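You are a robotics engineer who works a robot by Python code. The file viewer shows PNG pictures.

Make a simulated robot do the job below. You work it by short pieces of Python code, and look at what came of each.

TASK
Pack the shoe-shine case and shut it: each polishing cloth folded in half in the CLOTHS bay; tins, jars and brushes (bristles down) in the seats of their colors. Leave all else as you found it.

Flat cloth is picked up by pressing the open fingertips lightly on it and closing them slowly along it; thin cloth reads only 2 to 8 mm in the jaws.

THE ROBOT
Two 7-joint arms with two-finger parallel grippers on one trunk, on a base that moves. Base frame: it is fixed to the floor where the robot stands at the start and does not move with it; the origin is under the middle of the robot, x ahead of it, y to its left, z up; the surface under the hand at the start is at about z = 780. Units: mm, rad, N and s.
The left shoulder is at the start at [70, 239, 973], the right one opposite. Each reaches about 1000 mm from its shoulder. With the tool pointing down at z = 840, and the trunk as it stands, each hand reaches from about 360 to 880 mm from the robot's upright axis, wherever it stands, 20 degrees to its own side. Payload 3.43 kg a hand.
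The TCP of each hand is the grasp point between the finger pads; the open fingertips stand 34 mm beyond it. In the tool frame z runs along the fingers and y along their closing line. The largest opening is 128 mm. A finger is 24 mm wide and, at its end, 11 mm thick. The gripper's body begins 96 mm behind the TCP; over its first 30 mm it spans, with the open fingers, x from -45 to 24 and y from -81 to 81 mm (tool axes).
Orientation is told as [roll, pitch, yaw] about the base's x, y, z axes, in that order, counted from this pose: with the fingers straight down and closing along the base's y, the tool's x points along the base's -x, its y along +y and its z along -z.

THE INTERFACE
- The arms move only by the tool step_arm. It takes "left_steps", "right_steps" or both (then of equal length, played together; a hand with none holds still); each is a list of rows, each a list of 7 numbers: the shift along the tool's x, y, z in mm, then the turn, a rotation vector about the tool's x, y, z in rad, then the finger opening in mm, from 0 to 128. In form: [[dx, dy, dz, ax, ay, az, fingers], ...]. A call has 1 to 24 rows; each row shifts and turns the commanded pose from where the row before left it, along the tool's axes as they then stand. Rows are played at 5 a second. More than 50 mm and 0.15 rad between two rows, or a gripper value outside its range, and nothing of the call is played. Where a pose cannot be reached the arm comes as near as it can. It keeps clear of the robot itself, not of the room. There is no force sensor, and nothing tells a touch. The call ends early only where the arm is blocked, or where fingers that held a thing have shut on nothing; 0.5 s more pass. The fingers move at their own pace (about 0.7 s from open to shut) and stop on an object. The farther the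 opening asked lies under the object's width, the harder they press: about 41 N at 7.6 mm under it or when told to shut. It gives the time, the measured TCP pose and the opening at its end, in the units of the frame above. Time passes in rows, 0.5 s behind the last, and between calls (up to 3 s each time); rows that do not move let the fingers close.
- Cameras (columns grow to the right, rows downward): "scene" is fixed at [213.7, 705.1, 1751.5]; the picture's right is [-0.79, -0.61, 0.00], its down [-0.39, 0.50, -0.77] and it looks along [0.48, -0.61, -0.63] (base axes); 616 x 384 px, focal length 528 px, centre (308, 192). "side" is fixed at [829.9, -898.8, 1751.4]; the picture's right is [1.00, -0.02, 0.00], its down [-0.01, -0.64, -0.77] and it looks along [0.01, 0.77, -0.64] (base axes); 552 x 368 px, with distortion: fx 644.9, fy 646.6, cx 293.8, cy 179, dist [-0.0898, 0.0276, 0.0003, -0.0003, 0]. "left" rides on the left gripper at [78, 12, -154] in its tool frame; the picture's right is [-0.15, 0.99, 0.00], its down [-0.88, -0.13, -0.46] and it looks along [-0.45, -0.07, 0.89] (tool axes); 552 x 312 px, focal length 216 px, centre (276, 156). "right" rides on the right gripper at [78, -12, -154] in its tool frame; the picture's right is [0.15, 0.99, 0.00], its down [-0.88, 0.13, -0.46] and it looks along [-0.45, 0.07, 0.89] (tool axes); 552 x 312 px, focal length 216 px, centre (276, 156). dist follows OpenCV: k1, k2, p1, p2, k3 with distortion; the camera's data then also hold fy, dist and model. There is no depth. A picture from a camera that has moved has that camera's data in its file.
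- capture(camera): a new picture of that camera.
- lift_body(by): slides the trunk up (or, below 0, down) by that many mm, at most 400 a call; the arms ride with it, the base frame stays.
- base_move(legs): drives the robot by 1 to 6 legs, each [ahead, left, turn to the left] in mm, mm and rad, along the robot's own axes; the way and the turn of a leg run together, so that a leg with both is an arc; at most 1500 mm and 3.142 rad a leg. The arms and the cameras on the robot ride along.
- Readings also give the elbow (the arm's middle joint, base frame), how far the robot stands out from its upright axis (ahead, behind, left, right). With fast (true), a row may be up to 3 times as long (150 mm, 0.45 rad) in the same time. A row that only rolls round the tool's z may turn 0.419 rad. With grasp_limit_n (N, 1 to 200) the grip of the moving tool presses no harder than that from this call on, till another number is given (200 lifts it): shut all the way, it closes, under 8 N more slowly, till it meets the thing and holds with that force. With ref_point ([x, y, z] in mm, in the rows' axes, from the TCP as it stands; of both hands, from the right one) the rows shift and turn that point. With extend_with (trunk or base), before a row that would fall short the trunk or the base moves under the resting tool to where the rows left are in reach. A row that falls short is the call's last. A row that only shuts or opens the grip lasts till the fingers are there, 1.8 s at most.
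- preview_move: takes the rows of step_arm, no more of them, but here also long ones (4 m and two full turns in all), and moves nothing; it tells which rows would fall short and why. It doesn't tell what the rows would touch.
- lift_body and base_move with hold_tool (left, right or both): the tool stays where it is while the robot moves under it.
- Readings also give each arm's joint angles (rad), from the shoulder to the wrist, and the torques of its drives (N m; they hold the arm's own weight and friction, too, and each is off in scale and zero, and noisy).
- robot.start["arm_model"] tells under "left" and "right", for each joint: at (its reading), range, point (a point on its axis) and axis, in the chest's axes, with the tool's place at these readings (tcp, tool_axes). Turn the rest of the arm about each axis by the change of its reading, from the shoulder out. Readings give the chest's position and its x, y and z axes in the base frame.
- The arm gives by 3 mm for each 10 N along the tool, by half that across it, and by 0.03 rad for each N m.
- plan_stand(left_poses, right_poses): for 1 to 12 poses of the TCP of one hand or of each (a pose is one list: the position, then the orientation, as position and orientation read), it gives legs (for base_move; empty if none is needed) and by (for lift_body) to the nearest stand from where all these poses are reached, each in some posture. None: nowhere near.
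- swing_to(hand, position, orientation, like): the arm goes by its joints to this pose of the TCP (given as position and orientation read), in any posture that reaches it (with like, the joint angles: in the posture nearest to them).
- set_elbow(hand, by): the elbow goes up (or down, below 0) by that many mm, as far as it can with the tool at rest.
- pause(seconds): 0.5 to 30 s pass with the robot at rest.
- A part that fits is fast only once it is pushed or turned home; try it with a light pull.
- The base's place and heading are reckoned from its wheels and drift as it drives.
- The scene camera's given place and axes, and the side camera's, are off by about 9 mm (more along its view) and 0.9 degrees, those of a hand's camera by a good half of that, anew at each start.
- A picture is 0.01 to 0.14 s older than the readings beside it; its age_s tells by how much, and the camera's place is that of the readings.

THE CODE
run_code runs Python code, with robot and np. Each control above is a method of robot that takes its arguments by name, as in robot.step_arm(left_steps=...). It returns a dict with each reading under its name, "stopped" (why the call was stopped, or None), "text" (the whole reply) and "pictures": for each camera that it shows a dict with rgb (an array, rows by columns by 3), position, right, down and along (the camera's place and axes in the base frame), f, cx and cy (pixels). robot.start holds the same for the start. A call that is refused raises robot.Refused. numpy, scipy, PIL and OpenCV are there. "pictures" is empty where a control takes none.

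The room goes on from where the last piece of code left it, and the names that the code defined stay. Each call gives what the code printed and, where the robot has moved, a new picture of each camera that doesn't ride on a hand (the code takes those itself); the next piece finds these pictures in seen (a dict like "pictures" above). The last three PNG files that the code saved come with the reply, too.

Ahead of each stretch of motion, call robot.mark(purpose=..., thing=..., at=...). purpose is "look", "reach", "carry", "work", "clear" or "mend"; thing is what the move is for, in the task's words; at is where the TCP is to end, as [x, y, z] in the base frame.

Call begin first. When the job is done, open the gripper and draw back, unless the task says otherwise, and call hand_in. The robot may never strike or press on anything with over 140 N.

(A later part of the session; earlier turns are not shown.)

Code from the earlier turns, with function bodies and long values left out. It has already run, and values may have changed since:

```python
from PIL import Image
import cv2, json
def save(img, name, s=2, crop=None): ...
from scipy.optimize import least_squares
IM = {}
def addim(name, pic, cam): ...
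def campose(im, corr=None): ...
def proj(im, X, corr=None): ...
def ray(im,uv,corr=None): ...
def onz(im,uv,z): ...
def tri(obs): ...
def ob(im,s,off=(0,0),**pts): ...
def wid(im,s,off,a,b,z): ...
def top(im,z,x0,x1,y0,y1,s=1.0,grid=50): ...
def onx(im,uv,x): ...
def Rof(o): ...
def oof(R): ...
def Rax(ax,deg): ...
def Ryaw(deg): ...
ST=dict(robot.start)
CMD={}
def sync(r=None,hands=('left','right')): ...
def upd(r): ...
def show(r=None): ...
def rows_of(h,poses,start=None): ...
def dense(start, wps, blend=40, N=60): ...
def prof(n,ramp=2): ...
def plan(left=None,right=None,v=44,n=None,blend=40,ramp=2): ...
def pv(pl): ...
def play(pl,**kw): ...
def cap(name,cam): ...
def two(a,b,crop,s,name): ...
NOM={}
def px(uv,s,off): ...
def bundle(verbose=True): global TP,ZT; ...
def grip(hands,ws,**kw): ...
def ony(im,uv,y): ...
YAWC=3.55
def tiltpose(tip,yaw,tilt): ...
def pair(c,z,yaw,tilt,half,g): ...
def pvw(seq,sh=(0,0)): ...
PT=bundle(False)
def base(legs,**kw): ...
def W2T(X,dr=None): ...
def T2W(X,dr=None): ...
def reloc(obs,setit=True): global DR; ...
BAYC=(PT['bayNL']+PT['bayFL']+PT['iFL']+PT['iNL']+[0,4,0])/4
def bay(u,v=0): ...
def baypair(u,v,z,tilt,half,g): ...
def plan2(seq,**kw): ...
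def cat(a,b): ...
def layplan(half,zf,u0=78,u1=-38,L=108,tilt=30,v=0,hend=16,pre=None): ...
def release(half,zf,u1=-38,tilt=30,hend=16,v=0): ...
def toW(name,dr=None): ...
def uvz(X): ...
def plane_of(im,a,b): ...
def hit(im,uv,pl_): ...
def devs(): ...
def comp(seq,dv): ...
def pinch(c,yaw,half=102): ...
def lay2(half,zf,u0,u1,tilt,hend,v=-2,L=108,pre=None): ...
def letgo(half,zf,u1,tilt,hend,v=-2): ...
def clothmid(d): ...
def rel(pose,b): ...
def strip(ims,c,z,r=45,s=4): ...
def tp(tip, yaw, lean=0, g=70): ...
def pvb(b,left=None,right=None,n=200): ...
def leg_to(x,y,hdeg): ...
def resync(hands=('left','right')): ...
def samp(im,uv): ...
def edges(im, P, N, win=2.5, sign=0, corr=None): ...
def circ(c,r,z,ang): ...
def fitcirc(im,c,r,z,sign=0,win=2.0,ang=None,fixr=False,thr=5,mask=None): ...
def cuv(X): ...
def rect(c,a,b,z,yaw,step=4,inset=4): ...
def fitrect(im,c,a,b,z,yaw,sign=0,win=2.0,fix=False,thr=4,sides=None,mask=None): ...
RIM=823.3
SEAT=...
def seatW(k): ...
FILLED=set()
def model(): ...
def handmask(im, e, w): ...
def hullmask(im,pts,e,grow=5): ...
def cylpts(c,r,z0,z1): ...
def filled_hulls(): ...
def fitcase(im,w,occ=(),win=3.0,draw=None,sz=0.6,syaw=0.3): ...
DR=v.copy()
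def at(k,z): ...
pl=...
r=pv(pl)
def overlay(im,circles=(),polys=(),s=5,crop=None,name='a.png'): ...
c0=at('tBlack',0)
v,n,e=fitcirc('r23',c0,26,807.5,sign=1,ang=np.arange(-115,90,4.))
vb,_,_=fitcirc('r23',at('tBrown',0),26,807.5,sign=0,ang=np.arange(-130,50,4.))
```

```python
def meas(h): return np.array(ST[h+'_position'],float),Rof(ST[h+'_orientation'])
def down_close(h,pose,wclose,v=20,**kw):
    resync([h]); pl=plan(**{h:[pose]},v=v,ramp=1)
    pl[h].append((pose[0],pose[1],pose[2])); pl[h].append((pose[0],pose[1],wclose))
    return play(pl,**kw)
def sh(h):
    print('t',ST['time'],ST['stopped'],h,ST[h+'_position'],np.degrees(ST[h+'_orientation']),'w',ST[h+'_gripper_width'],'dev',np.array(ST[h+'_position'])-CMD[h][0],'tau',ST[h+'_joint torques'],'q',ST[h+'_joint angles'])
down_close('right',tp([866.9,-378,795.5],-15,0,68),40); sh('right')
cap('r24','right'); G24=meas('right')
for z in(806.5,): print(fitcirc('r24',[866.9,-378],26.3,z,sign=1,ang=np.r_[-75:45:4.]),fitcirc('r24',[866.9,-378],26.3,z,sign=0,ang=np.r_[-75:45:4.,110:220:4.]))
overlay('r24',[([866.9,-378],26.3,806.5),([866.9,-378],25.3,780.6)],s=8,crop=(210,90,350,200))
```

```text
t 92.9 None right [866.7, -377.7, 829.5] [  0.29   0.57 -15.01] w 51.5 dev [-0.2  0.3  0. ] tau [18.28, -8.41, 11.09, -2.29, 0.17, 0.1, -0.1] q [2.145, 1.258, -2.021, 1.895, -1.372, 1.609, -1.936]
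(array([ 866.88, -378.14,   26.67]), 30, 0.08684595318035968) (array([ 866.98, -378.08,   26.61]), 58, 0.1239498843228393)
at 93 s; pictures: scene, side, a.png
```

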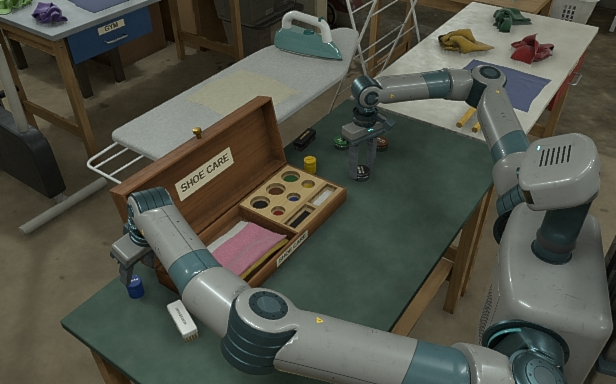

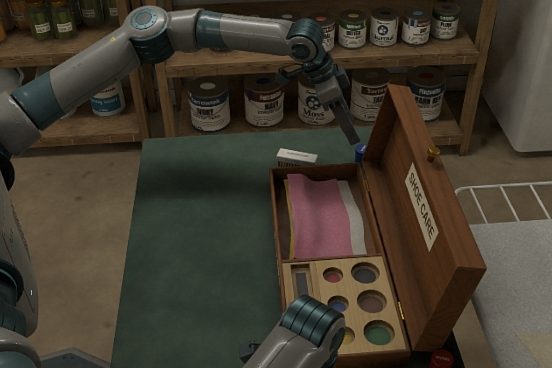

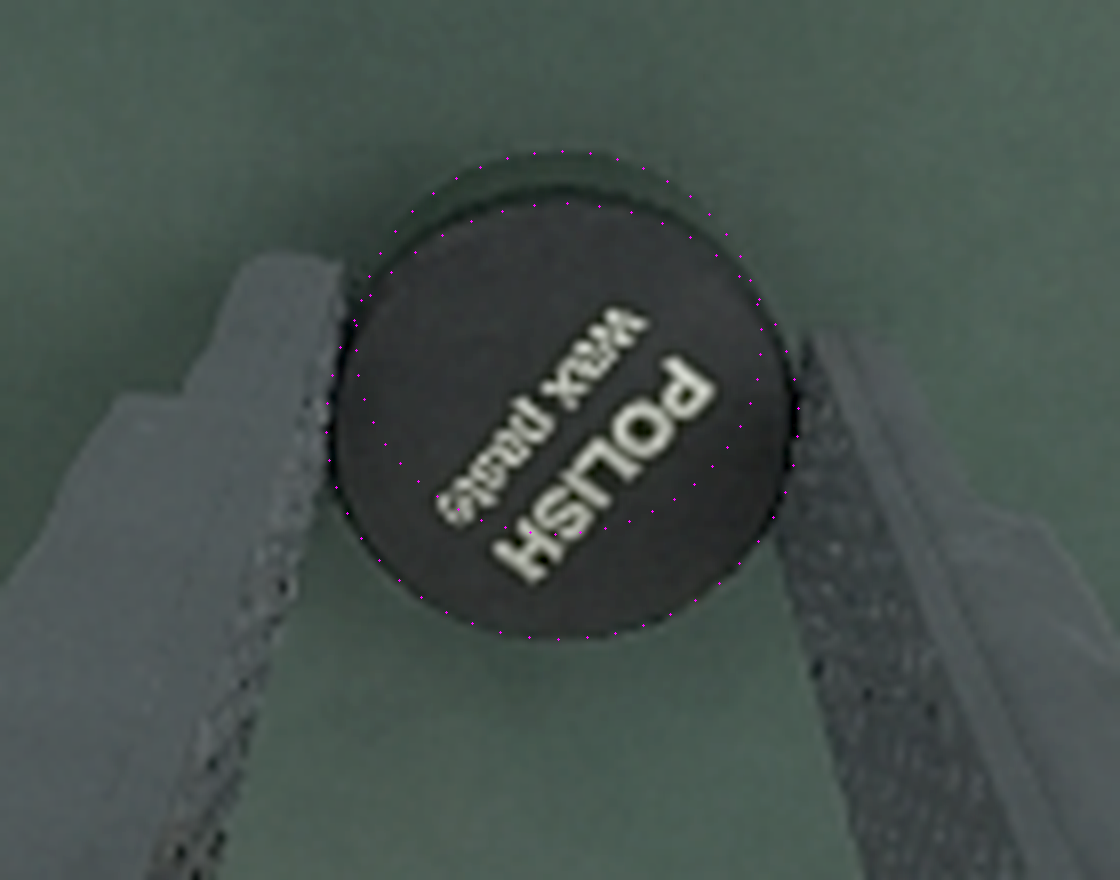

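```python
TAB=780.6
HELD={}
def hold(h,c,yaw=0):
    p,R=meas(h); HELD[h]=dict(o=R.T@(np.array([c[0],c[1],TAB])-p),Ro=R.T@Rax([0,0,1],yaw+1e-9),Rc=CMD[h][1].copy(),g=CMD[h][2])
def objpos(h):
    p,R=meas(h); return p+R@HELD[h]['o']
def carrypose(h,xyz,dyaw):
    R=Rax([0,0,1],dyaw+1e-9)@HELD[h]['Rc']; return (np.array(xyz,float)-R@HELD[h]['o'],R,HELD[h]['g'])
def seatT(k,z,dr=None):
    p=W2T(seatW(k),dr); p[2]=z; return p
hold('right',(866.9,-378.1))
robot.mark(purpose='carry',thing='black tin',at=list(map(float,seatT('black',860).round())))
c=objpos('right')
pl=plan(right=[carrypose('right',[c[0],c[1],856],0),carrypose('right',seatT('black',856),5),carrypose('right',seatT('black',RIM+8),5)],v=40,blend=35,ramp=2)
r=pv(pl)
def check(h,name,k,rad,ht,angs,zz=None):
    cap(name,h); c=objpos(h); w=ST[h+'_gripper_width']
    v=fitcase(name,w,occ=[cylpts(c,rad+1,c[2],c[2]+ht+1)])
    f,n,e=fitcirc(name,c,rad,c[2]+ht,sign=0,ang=angs,win=1.5)
    tgt=seatT(k,RIM,v); print('obj by grasp',c,'by picture',f,n,round(e,2),'seat',tgt,'off',tgt[:2]-c[:2])
    uv=proj(name,c+[0,0,ht/2]).astype(int)
    overlay(name,[(c,rad,c[2]+ht),(c,rad-1,c[2]),(tgt,27.25 if SEAT[k][0]>0 else 19.3,RIM)],polys=[W2T(model()[0][::2],v)],s=5,crop=(max(0,uv[0]-150),20,min(552,uv[0]+150),230))
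    return tgt,c,f
if 'every row' in r['text']:
    play(pl); sh('right')
    tgt,c,f=check('right','r25','black',26.5,25.9,np.r_[-70:50:4.])
```

```text
13 rows: every row is in reach
t 96.1 None right [989.4, -67.7, 880.5] [  0.     0.17 -10.31] w 51.5 dev [0.52 0.49 0.31] tau [31.93, -1.63, 9.42, -4.43, 0.18, 0.04, -0.04] q [1.963, 0.468, -1.92, 1.196, -1.189, 1.55, -1.958]
r25 case [ 4.21 -0.38 -0.01  0.04] n {'red': 41, 'blue': 41, 'yellow': 40, 'black': 7, 'brown': 25, 'green': 44, 'bblack': 22, 'bwhite': 31} med 0.2
obj by grasp [989.93 -68.38 831.61] by picture [990.63 -68.18  26.08] 30 0.11 seat [989.08 -68.4  823.3 ] off [-0.85 -0.01]
at 96 s; pictures: scene, side, a.png
```

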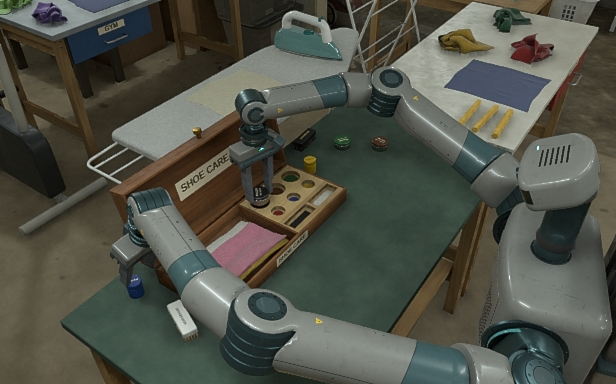

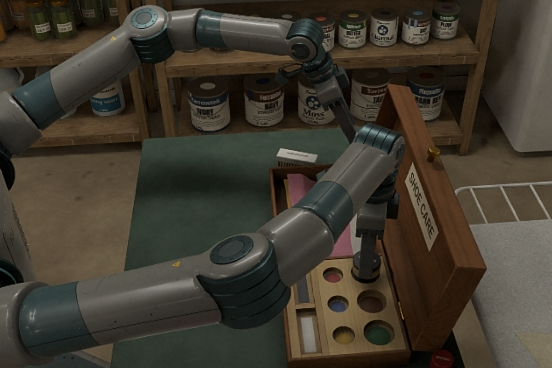

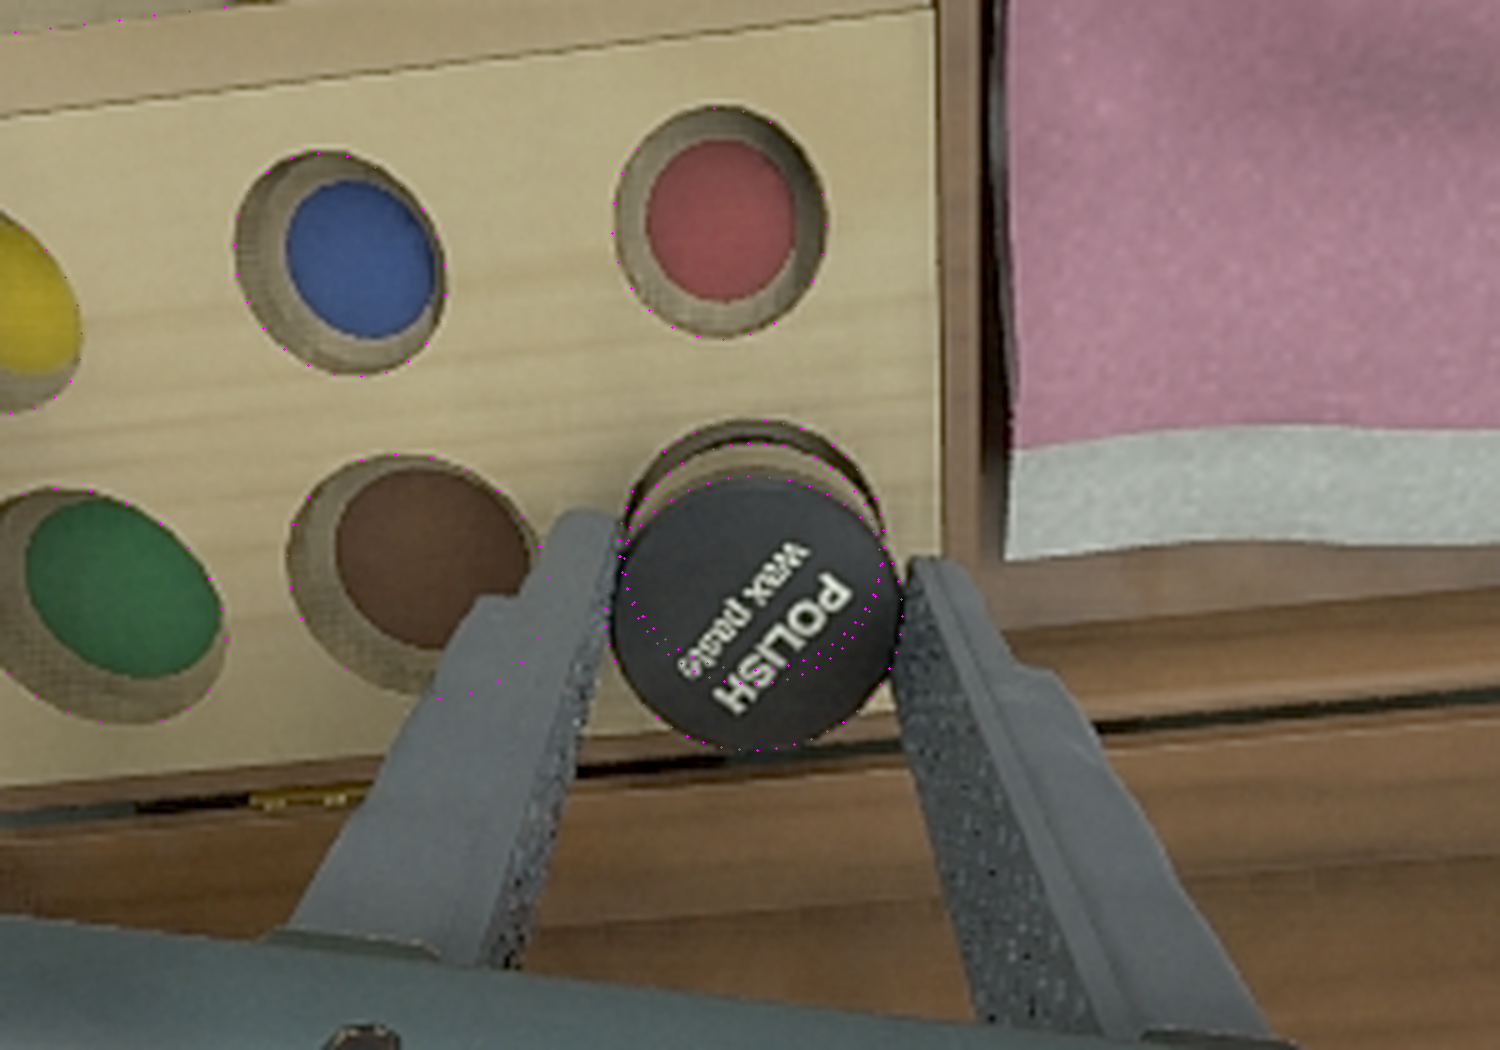

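```python
def insert(h,off,zend=810.3):
    c=objpos(h); p,R,g=CMD[h]; d0=np.array(ST[h+'_position'])-p
    z0=c[2]; zs=[z0-(z0-RIM)*0.45,RIM+0.5,RIM-3.5,RIM-8.5,zend]
    r=play({h:[(p+[off[0],off[1],z-z0],R,g) for z in zs]})
    print('obj',objpos(h),'give',np.array(ST[h+'_position'])-CMD[h][0]-d0); sh(h); return r
insert('right',[-0.9,0]);
save(cap('r26','right'),'r.png',5,(130,20,430,230))
```

```text
obj [988.99 -68.2  812.51] give [-0.1   0.1   2.21]
t 97.6 None right [988.4, -67.6, 861.4] [  0.11   0.11 -10.31] w 51.5 dev [0.42 0.59 2.51] tau [28.13, -1.82, 8.25, -2.44, 0.37, -0.01, 0.02] q [1.939, 0.478, -1.923, 1.222, -1.204, 1.52, -1.943]
at 98 s; pictures: scene, side, r.png
```

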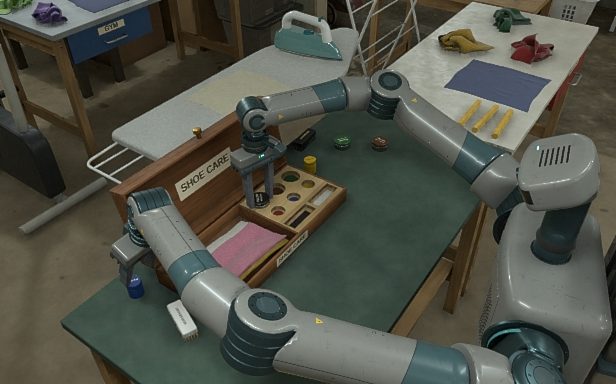

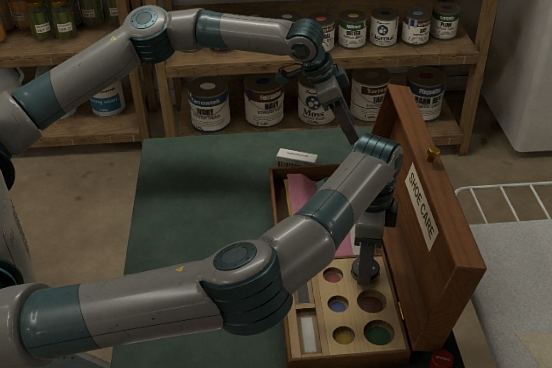

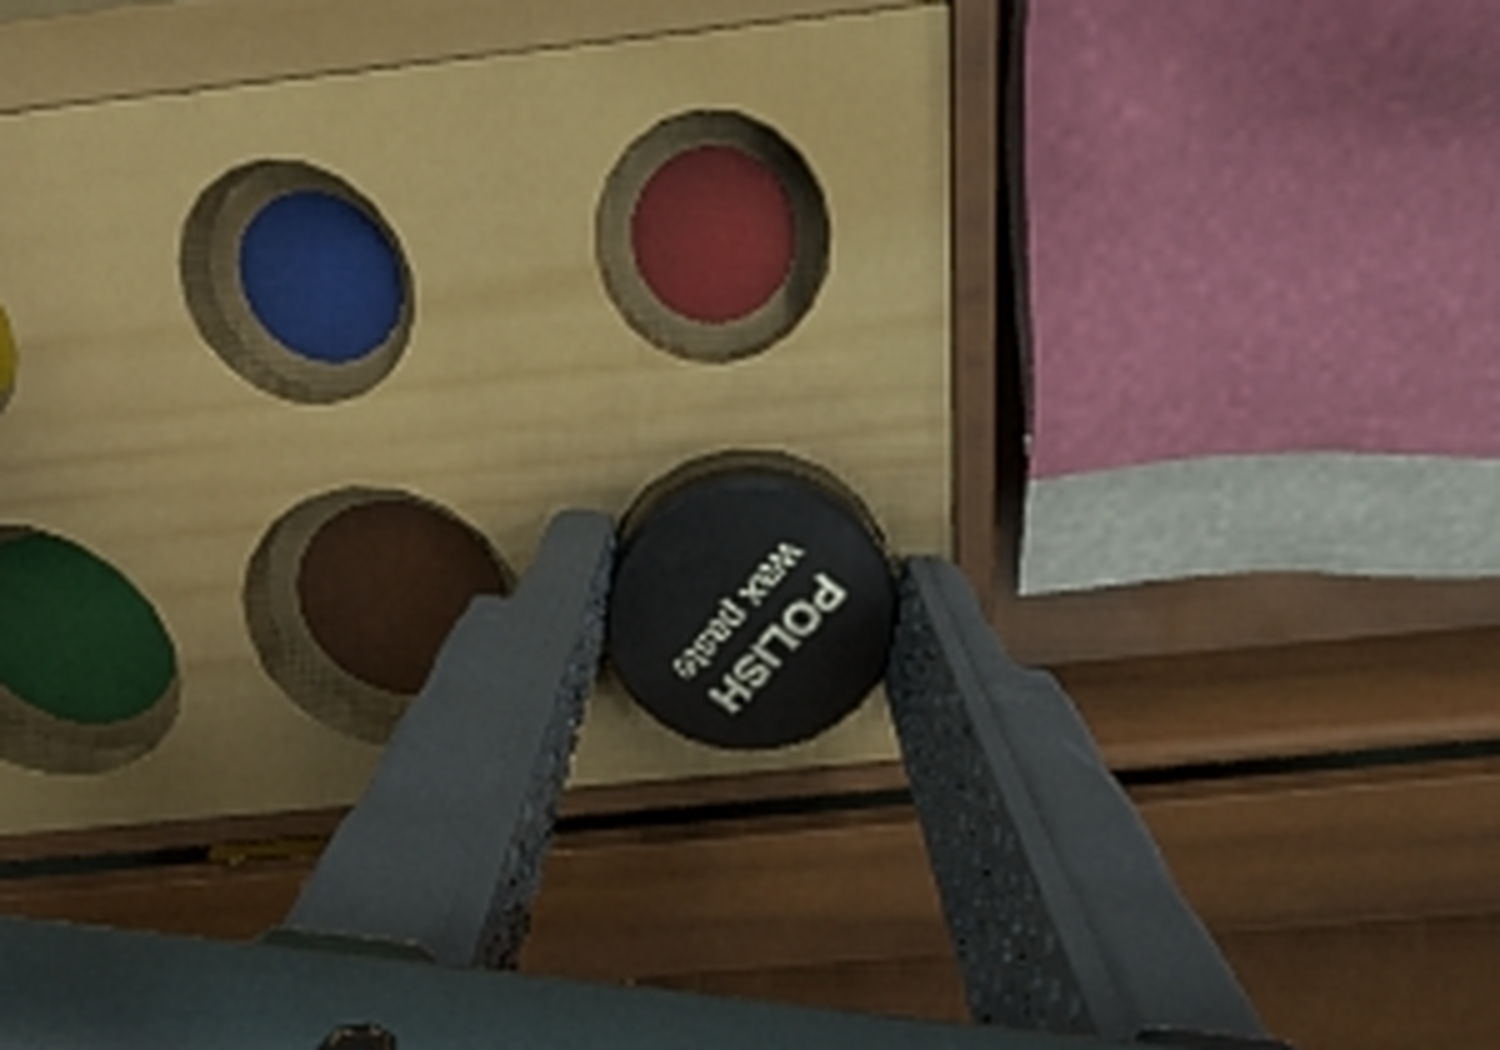

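```python
def let(h,w,up=30,back=(0,0)):
    p,R,g=CMD[h]; op={h:[(p,R,w)]}; CMD[h][2]=w
    pl=plan(**{h:[(p+[back[0],back[1],up],R,w)]},v=18,ramp=1)
    return play(cat(op,pl))
robot.mark(purpose='clear',thing='black tin',at=[988,-68,890])
let('right',60,up=30); FILLED.add('black')
tb=np.array([907.3,-546.5])
robot.mark(purpose='reach',thing='brown tin',at=[907,-546,830])
resync(['right'])
pl=plan(right=[tp([935,-330,885],-25,0,68),tp([*tb,838],-36,0,72)],v=46,blend=80)
r=pv(pl)
def findtin(name,c,yaw):
    cap(name,'right')
    ang=np.arange(-100,100,4.)+yaw
    v,n,e=fitcirc(name,c,26.5,806.5,sign=0,ang=ang,win=3.5,fixr=True)
    print('tin',v,n,round(e,2),fitcirc(name,v,26.5,806.5,sign=0,ang=ang,win=1.2))
    overlay(name,[(v,26.5,806.5),(v,25.3,TAB)],s=6,crop=(170,70,390,220)); return v[:2]
if 'every row' in r['text']:
    play(pl); sh('right'); tb=findtin('r27',tb,-36)
    save(cap('si27','side'),'b.png',7,(275,245,420,368))
```

```text
13 rows: every row is in reach
t 102.4 None right [906.6, -547.2, 871.4] [ -0.11   0.52 -36.1 ] w 72.6 dev [-0.7 -0.7 -0.6] tau [15.33, -13.56, 10.91, -1.58, 0.19, 0.09, -0.01] q [2.246, 1.395, -2.005, 1.538, -1.461, 1.808, -2.039]
tin [ 907.6  -545.97   26.5 ] 50 0.2 (array([ 908.26, -546.27,   25.93]), 50, 0.12605065855275513)
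at 102 s; pictures: scene, side, a.png, b.png
```

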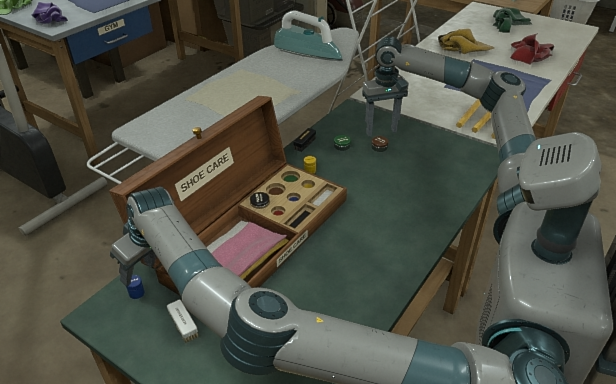

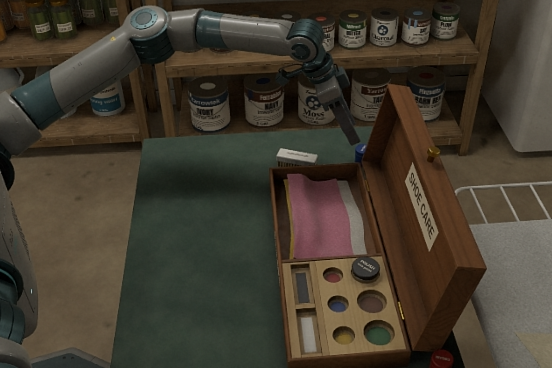

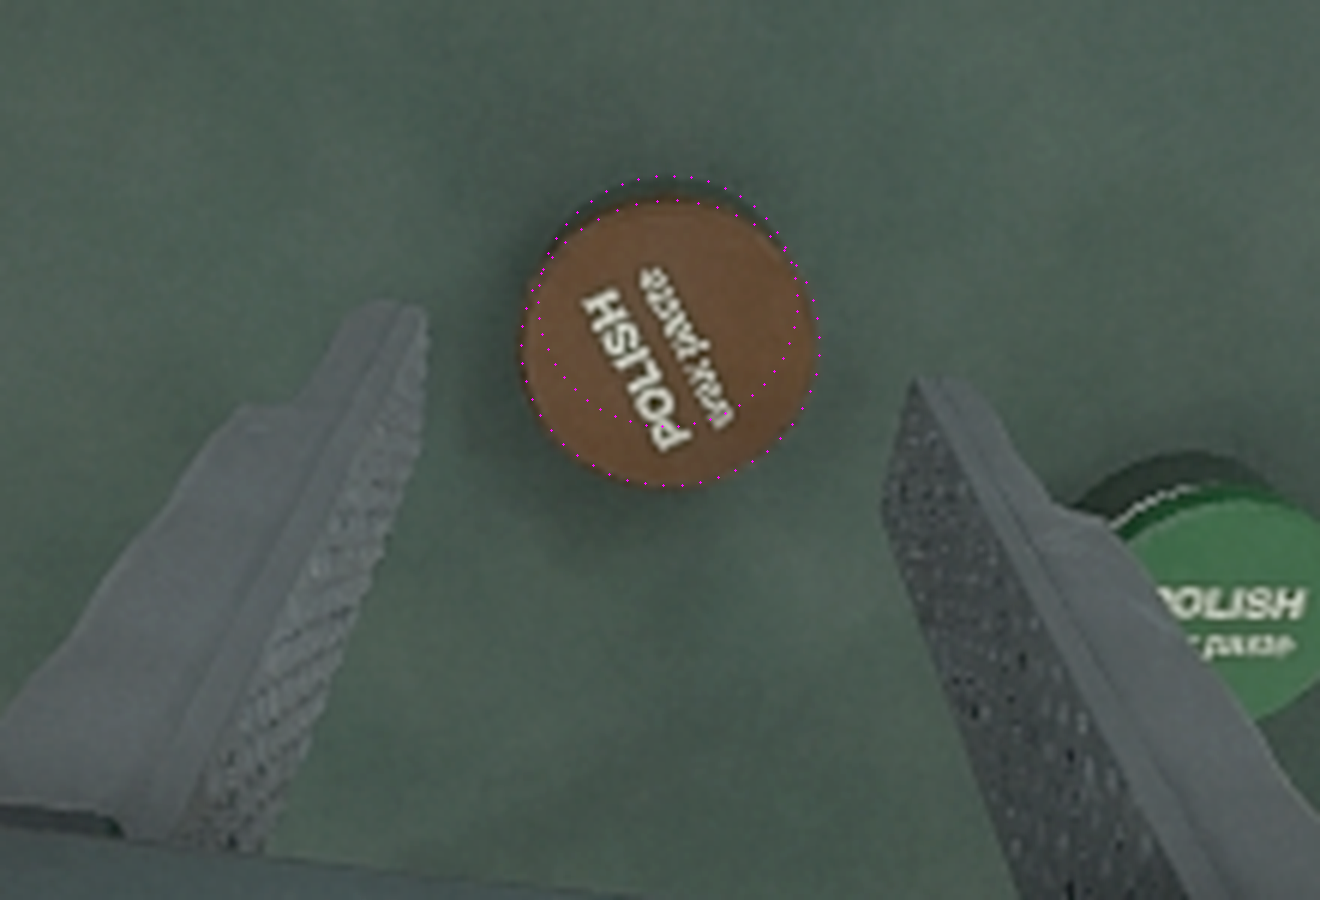

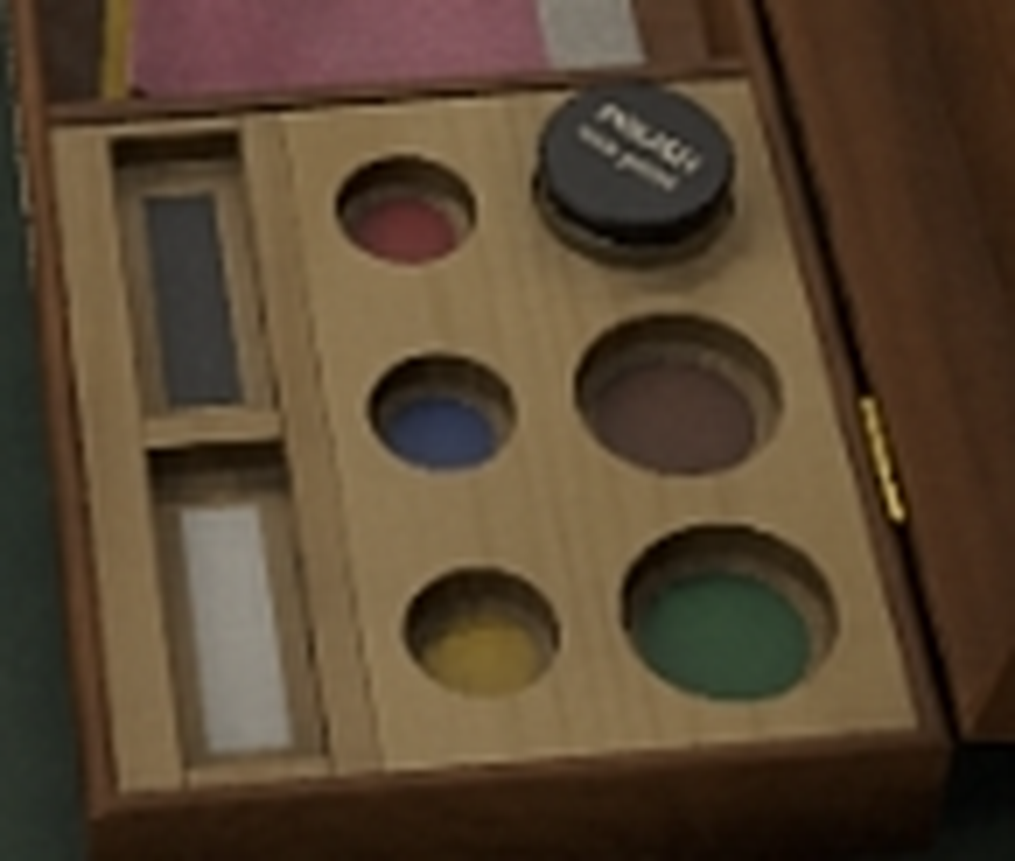

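```python
def picktin(c,yaw,name):
    down_close('right',tp([c[0],c[1],795.5],yaw,0,68),40); sh('right')
    cap(name,'right')
    v,n,e=fitcirc(name,c,26.5,806.5,sign=0,ang=np.r_[-60:61:4.]+yaw,win=2,fixr=True)
    v2,n2,e2=fitcirc(name,c,26.5,806.5,sign=0,ang=np.r_[-60:61:4.,125:236:4.]+yaw,win=2)
    hold('right',v[:2]); print('in hand',v,n,round(e,2),v2,n2,round(e2,2),'o',HELD['right']['o'])
    overlay(name,[(v,26.5,806.5),(v,25.3,TAB)],s=6,crop=(210,90,350,200),name='b.png')
    return abs(ST['right_gripper_width']-51.5)<2
print('black o',HELD['right']['o'])
if picktin(tb,-36,'r28'):
    robot.mark(purpose='carry',thing='brown tin',at=list(map(float,seatT('brown',860).round())))
    c=objpos('right')
    pl=plan(right=[carrypose('right',[c[0],c[1],850],0),carrypose('right',seatT('brown',856)+[-10,-40,0],0),carrypose('right',seatT('brown',850),0),carrypose('right',seatT('brown',RIM+8),0)],v=40,blend=35,ramp=2)
    r=pv(pl)
    if 'every row' in r['text']:
        play(pl); sh('right')
        tgt,c,f=check('right','r29','brown',26.5,25.9,np.r_[-60:61:4.]-36)
```

```text
black o [-0.79 -0.58 48.89]
t 104.6 None right [907.4, -545.7, 829.3] [ -0.11   0.57 -36.1 ] w 51.8 dev [-0.2   0.27 -0.2 ] tau [14.36, -13.44, 10.78, -1.22, 0.25, 0.05, 0.03] q [2.185, 1.417, -2.037, 1.569, -1.475, 1.716, -2.032]
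in hand [ 907.54 -546.36   26.5 ] 31 0.19 [ 907.59 -546.36   26.44] 59 0.18 o [-0.99 -0.36 48.69]
15 rows: every row is in reach
t 108.6 None right [993.6, -137.0, 881.2] [  0.    0.4 -36.1] w 51.8 dev [0.29 1.05 1.21] tau [29.14, -2.05, 9.25, -3.81, 0.14, 0.0, -0.08] q [2.009, 0.599, -1.974, 1.281, -1.183, 1.538, -1.566]
r29 case [ 4.08 -0.4   0.13  0.51] n {'red': 46, 'blue': 48, 'yellow': 43, 'brown': 1, 'green': 6, 'bblack': 8, 'bwhite': 65} med 0.19
obj by grasp [ 993.91 -137.67  832.5 ] by picture [ 993.8  -137.4    27.24] 31 0.18 seat [ 993.62 -138.22  823.3 ] off [-0.29 -0.55]
at 109 s; pictures: scene, side, b.png, a.png
```

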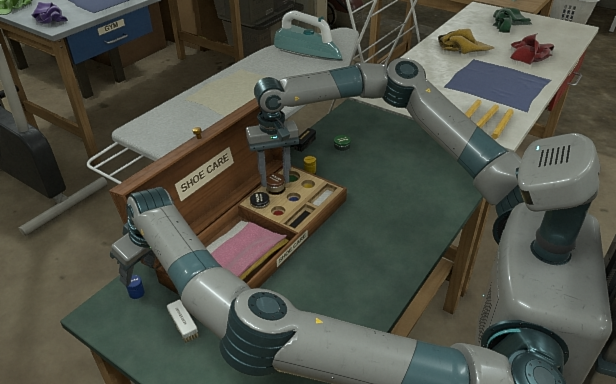

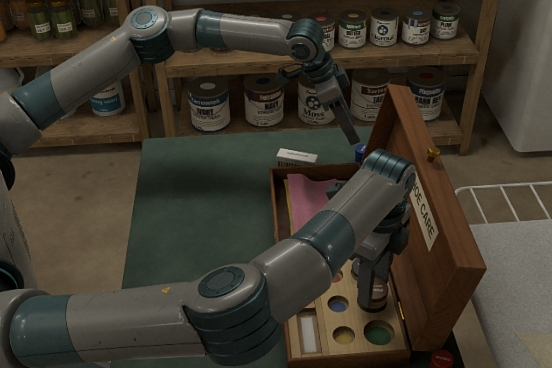

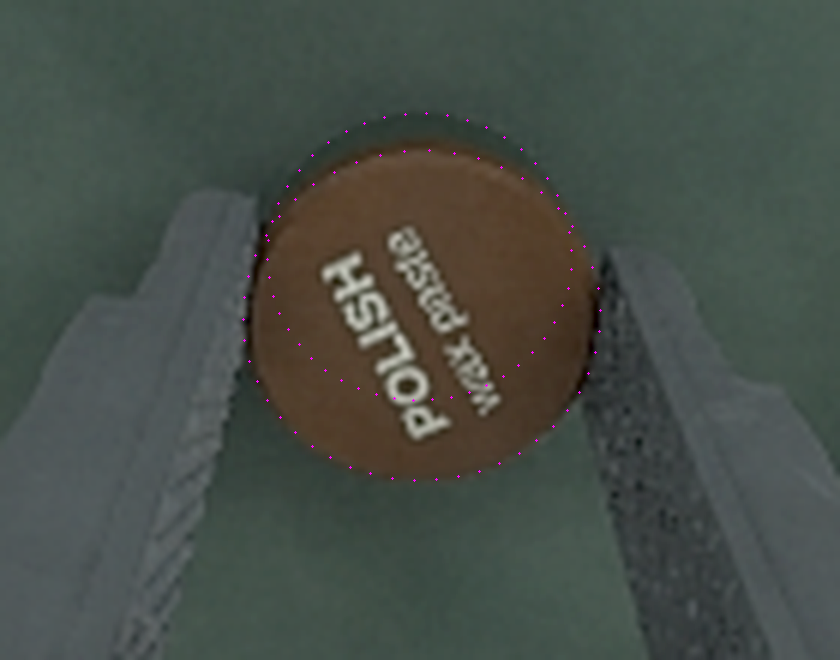

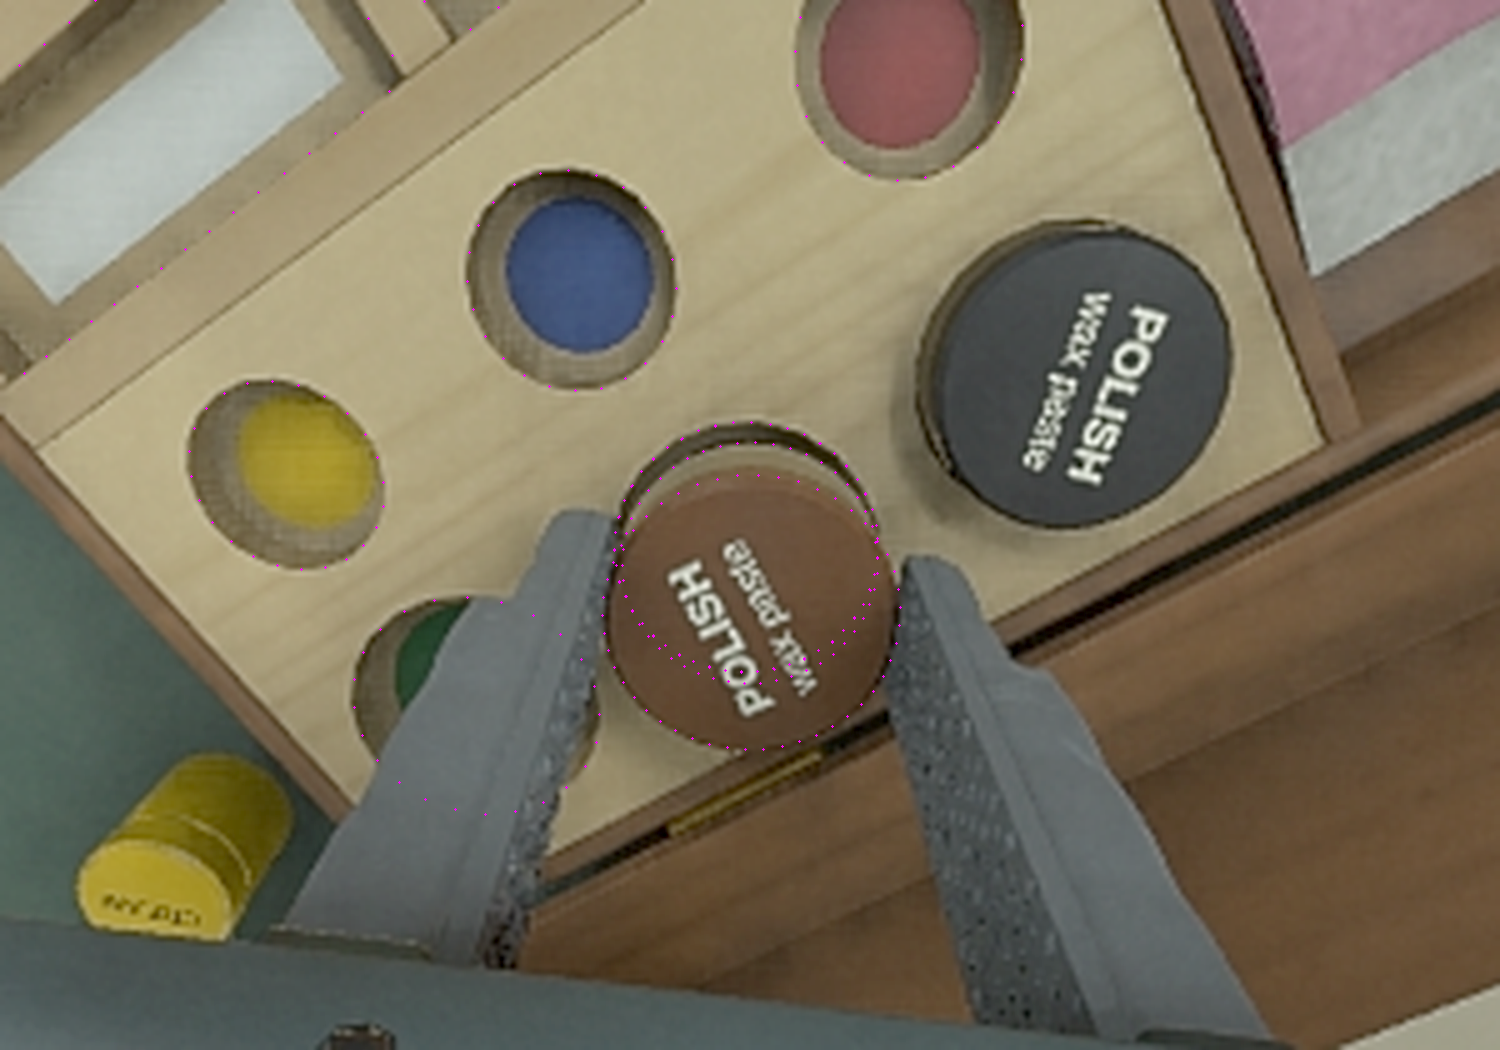

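```python
insert('right',[-0.3,-0.6],zend=811)
if objpos('right')[2]<814:
    robot.mark(purpose='clear',thing='brown tin',at=[993,-138,890])
    let('right',59,up=30); FILLED.add('brown')
    tg=W2T(PT['tGreen'])[:2]+[1,-1]
    robot.mark(purpose='reach',thing='green tin',at=[1007,-477,830])
    resync(['right'])
    pl=plan(right=[tp([975,-200,868],-36,0,64),tp([985,-360,868],-36,0,70),tp([*tg,838],-36,0,72)],v=44,blend=60)
    r=pv(pl)
    if 'every row' in r['text']:
        play(pl); sh('right'); tg=findtin('r30',tg,-36)
        save(cap('si30','side'),'b.png',7,(275,245,420,368))
```

```text
obj [ 993.11 -138.57  812.6 ] give [-0.5 -0.3  1.6]
t 109.9 None right [992.8, -137.9, 861.3] [  0.    0.4 -36.1] w 51.8 dev [-0.21  0.75  2.81] tau [27.76, -2.91, 8.68, -3.49, 0.18, 0.18, -0.05] q [1.984, 0.611, -1.977, 1.307, -1.201, 1.508, -1.553]
10 rows: every row is in reach
t 114.6 None right [1007.4, -476.8, 870.6] [ -0.11   0.4  -35.98] w 70.7 dev [-0.34  0.56 -1.4 ] tau [22.82, -9.16, 10.16, -2.92, -0.02, 0.06, 0.04] q [2.11, 1.091, -2.056, 1.215, -1.344, 1.656, -2.098]
tin [1006.66 -476.69   26.5 ] 50 0.31 (array([1007.13, -477.04,   26.  ]), 50, 0.1959815288997559)
at 115 s; pictures: scene, side, a.png, b.png
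```

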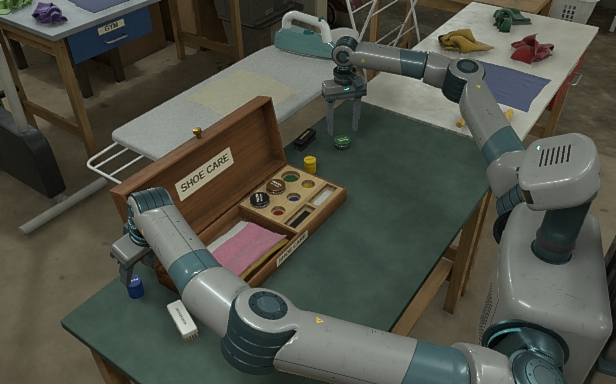

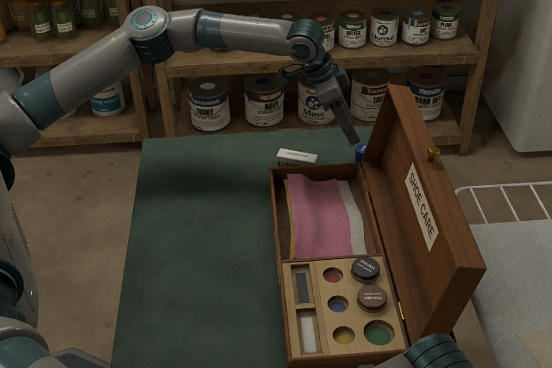

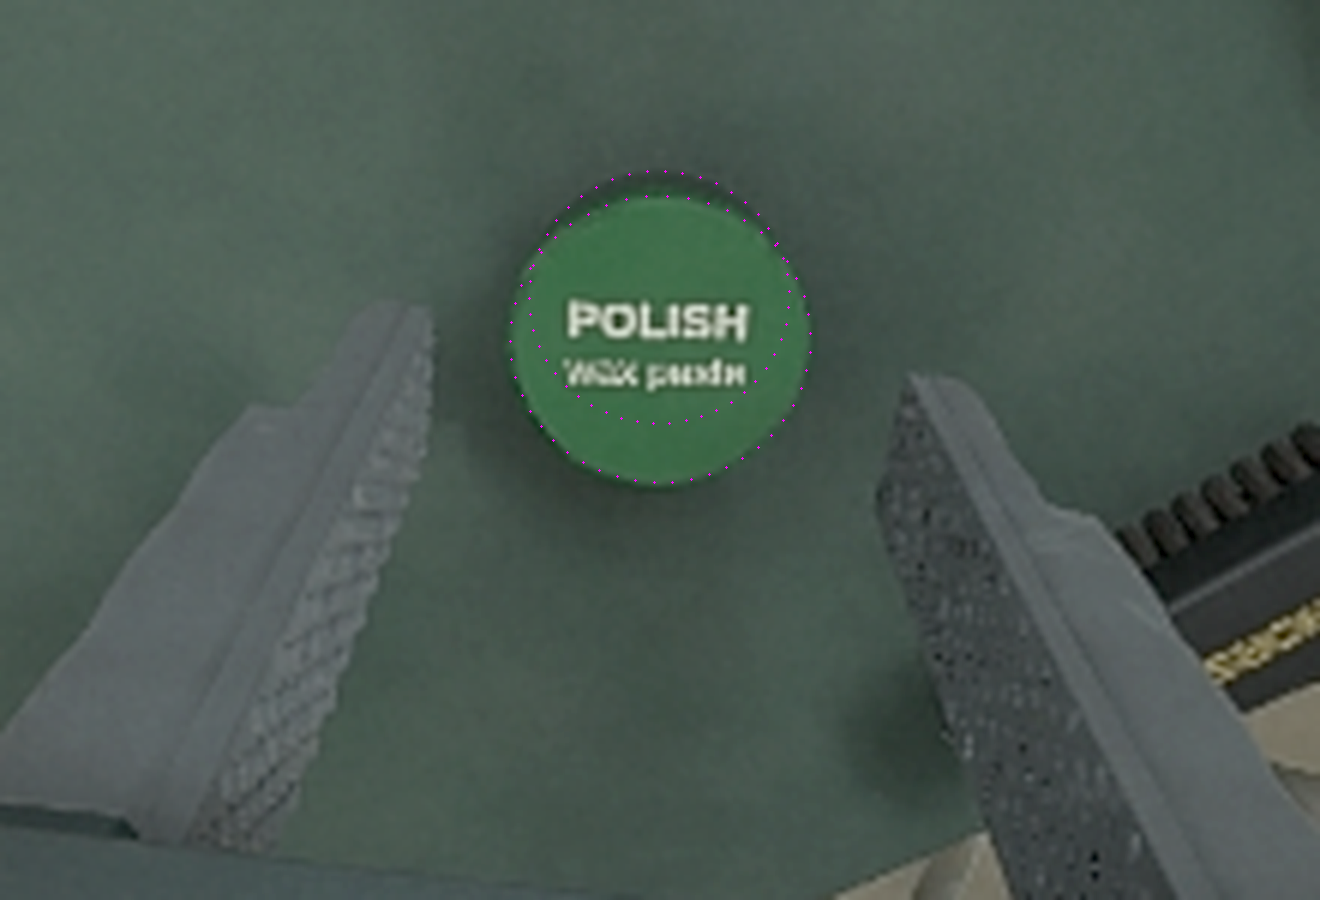

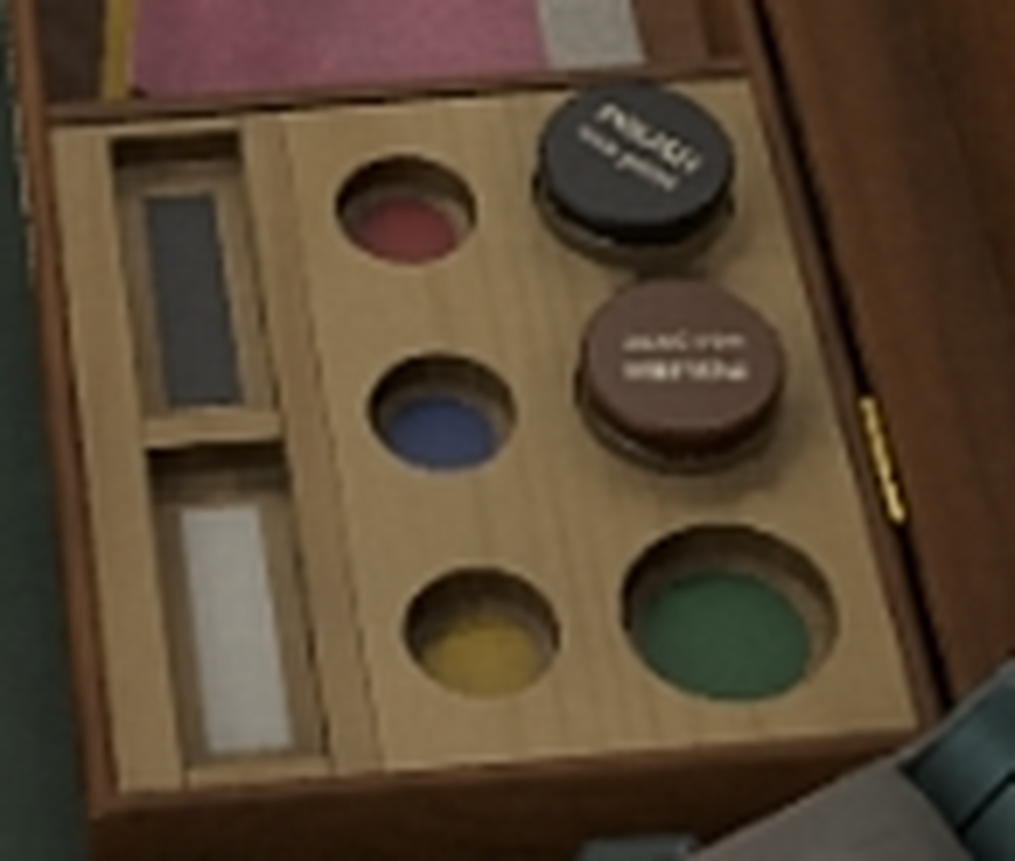

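```python
if picktin(tg,-36,'r31'):
    robot.mark(purpose='carry',thing='green tin',at=list(map(float,seatT('green',860).round())))
    c=objpos('right')
    pl=plan(right=[carrypose('right',[c[0]-4,c[1]+3,848],0),carrypose('right',[975,-340,850],0),carrypose('right',[978,-250,848],0),carrypose('right',seatT('green',843),0),carrypose('right',seatT('green',RIM+8),0)],v=38,blend=35,ramp=2)
    r=pv(pl)
    if 'every row' in r['text']:
        play(pl); sh('right')
        tgt,c,f=check('right','r32','green',26.5,25.9,np.r_[-60:61:4.]-36)
```

```text
t 116.4 None right [1006.6, -476.5, 829.9] [ -0.17   0.57 -35.98] w 51.5 dev [-0.06  0.19  0.4 ] tau [21.71, -8.72, 10.36, -3.0, 0.19, 0.12, 0.07] q [2.046, 1.115, -2.053, 1.253, -1.358, 1.59, -2.082]
in hand [1007.23 -477.31   26.5 ] 29 0.12 [1007.22 -477.34   26.49] 57 0.11 o [-1.48 -0.14 49.29]
12 rows: every row is in reach
t 119.4 None right [997.4, -207.9, 882.0] [ -0.17   0.57 -35.98] w 51.5 dev [0.26 0.05 1.41] tau [28.35, -3.38, 9.82, -2.97, -0.03, -0.08, -0.01] q [2.035, 0.724, -1.99, 1.328, -1.21, 1.562, -1.642]
r32 case [ 3.7  -0.03  0.09  0.06] n {'red': 8, 'blue': 43, 'yellow': 43, 'green': 6, 'bblack': 0, 'bwhite': 25} med 0.2
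obj by grasp [ 998.03 -208.71  832.7 ] by picture [ 998.66 -207.23   27.74] 31 0.19 seat [ 997.61 -207.91  823.3 ] off [-0.42  0.8 ]
at 119 s; pictures: scene, side, b.png, a.png
```

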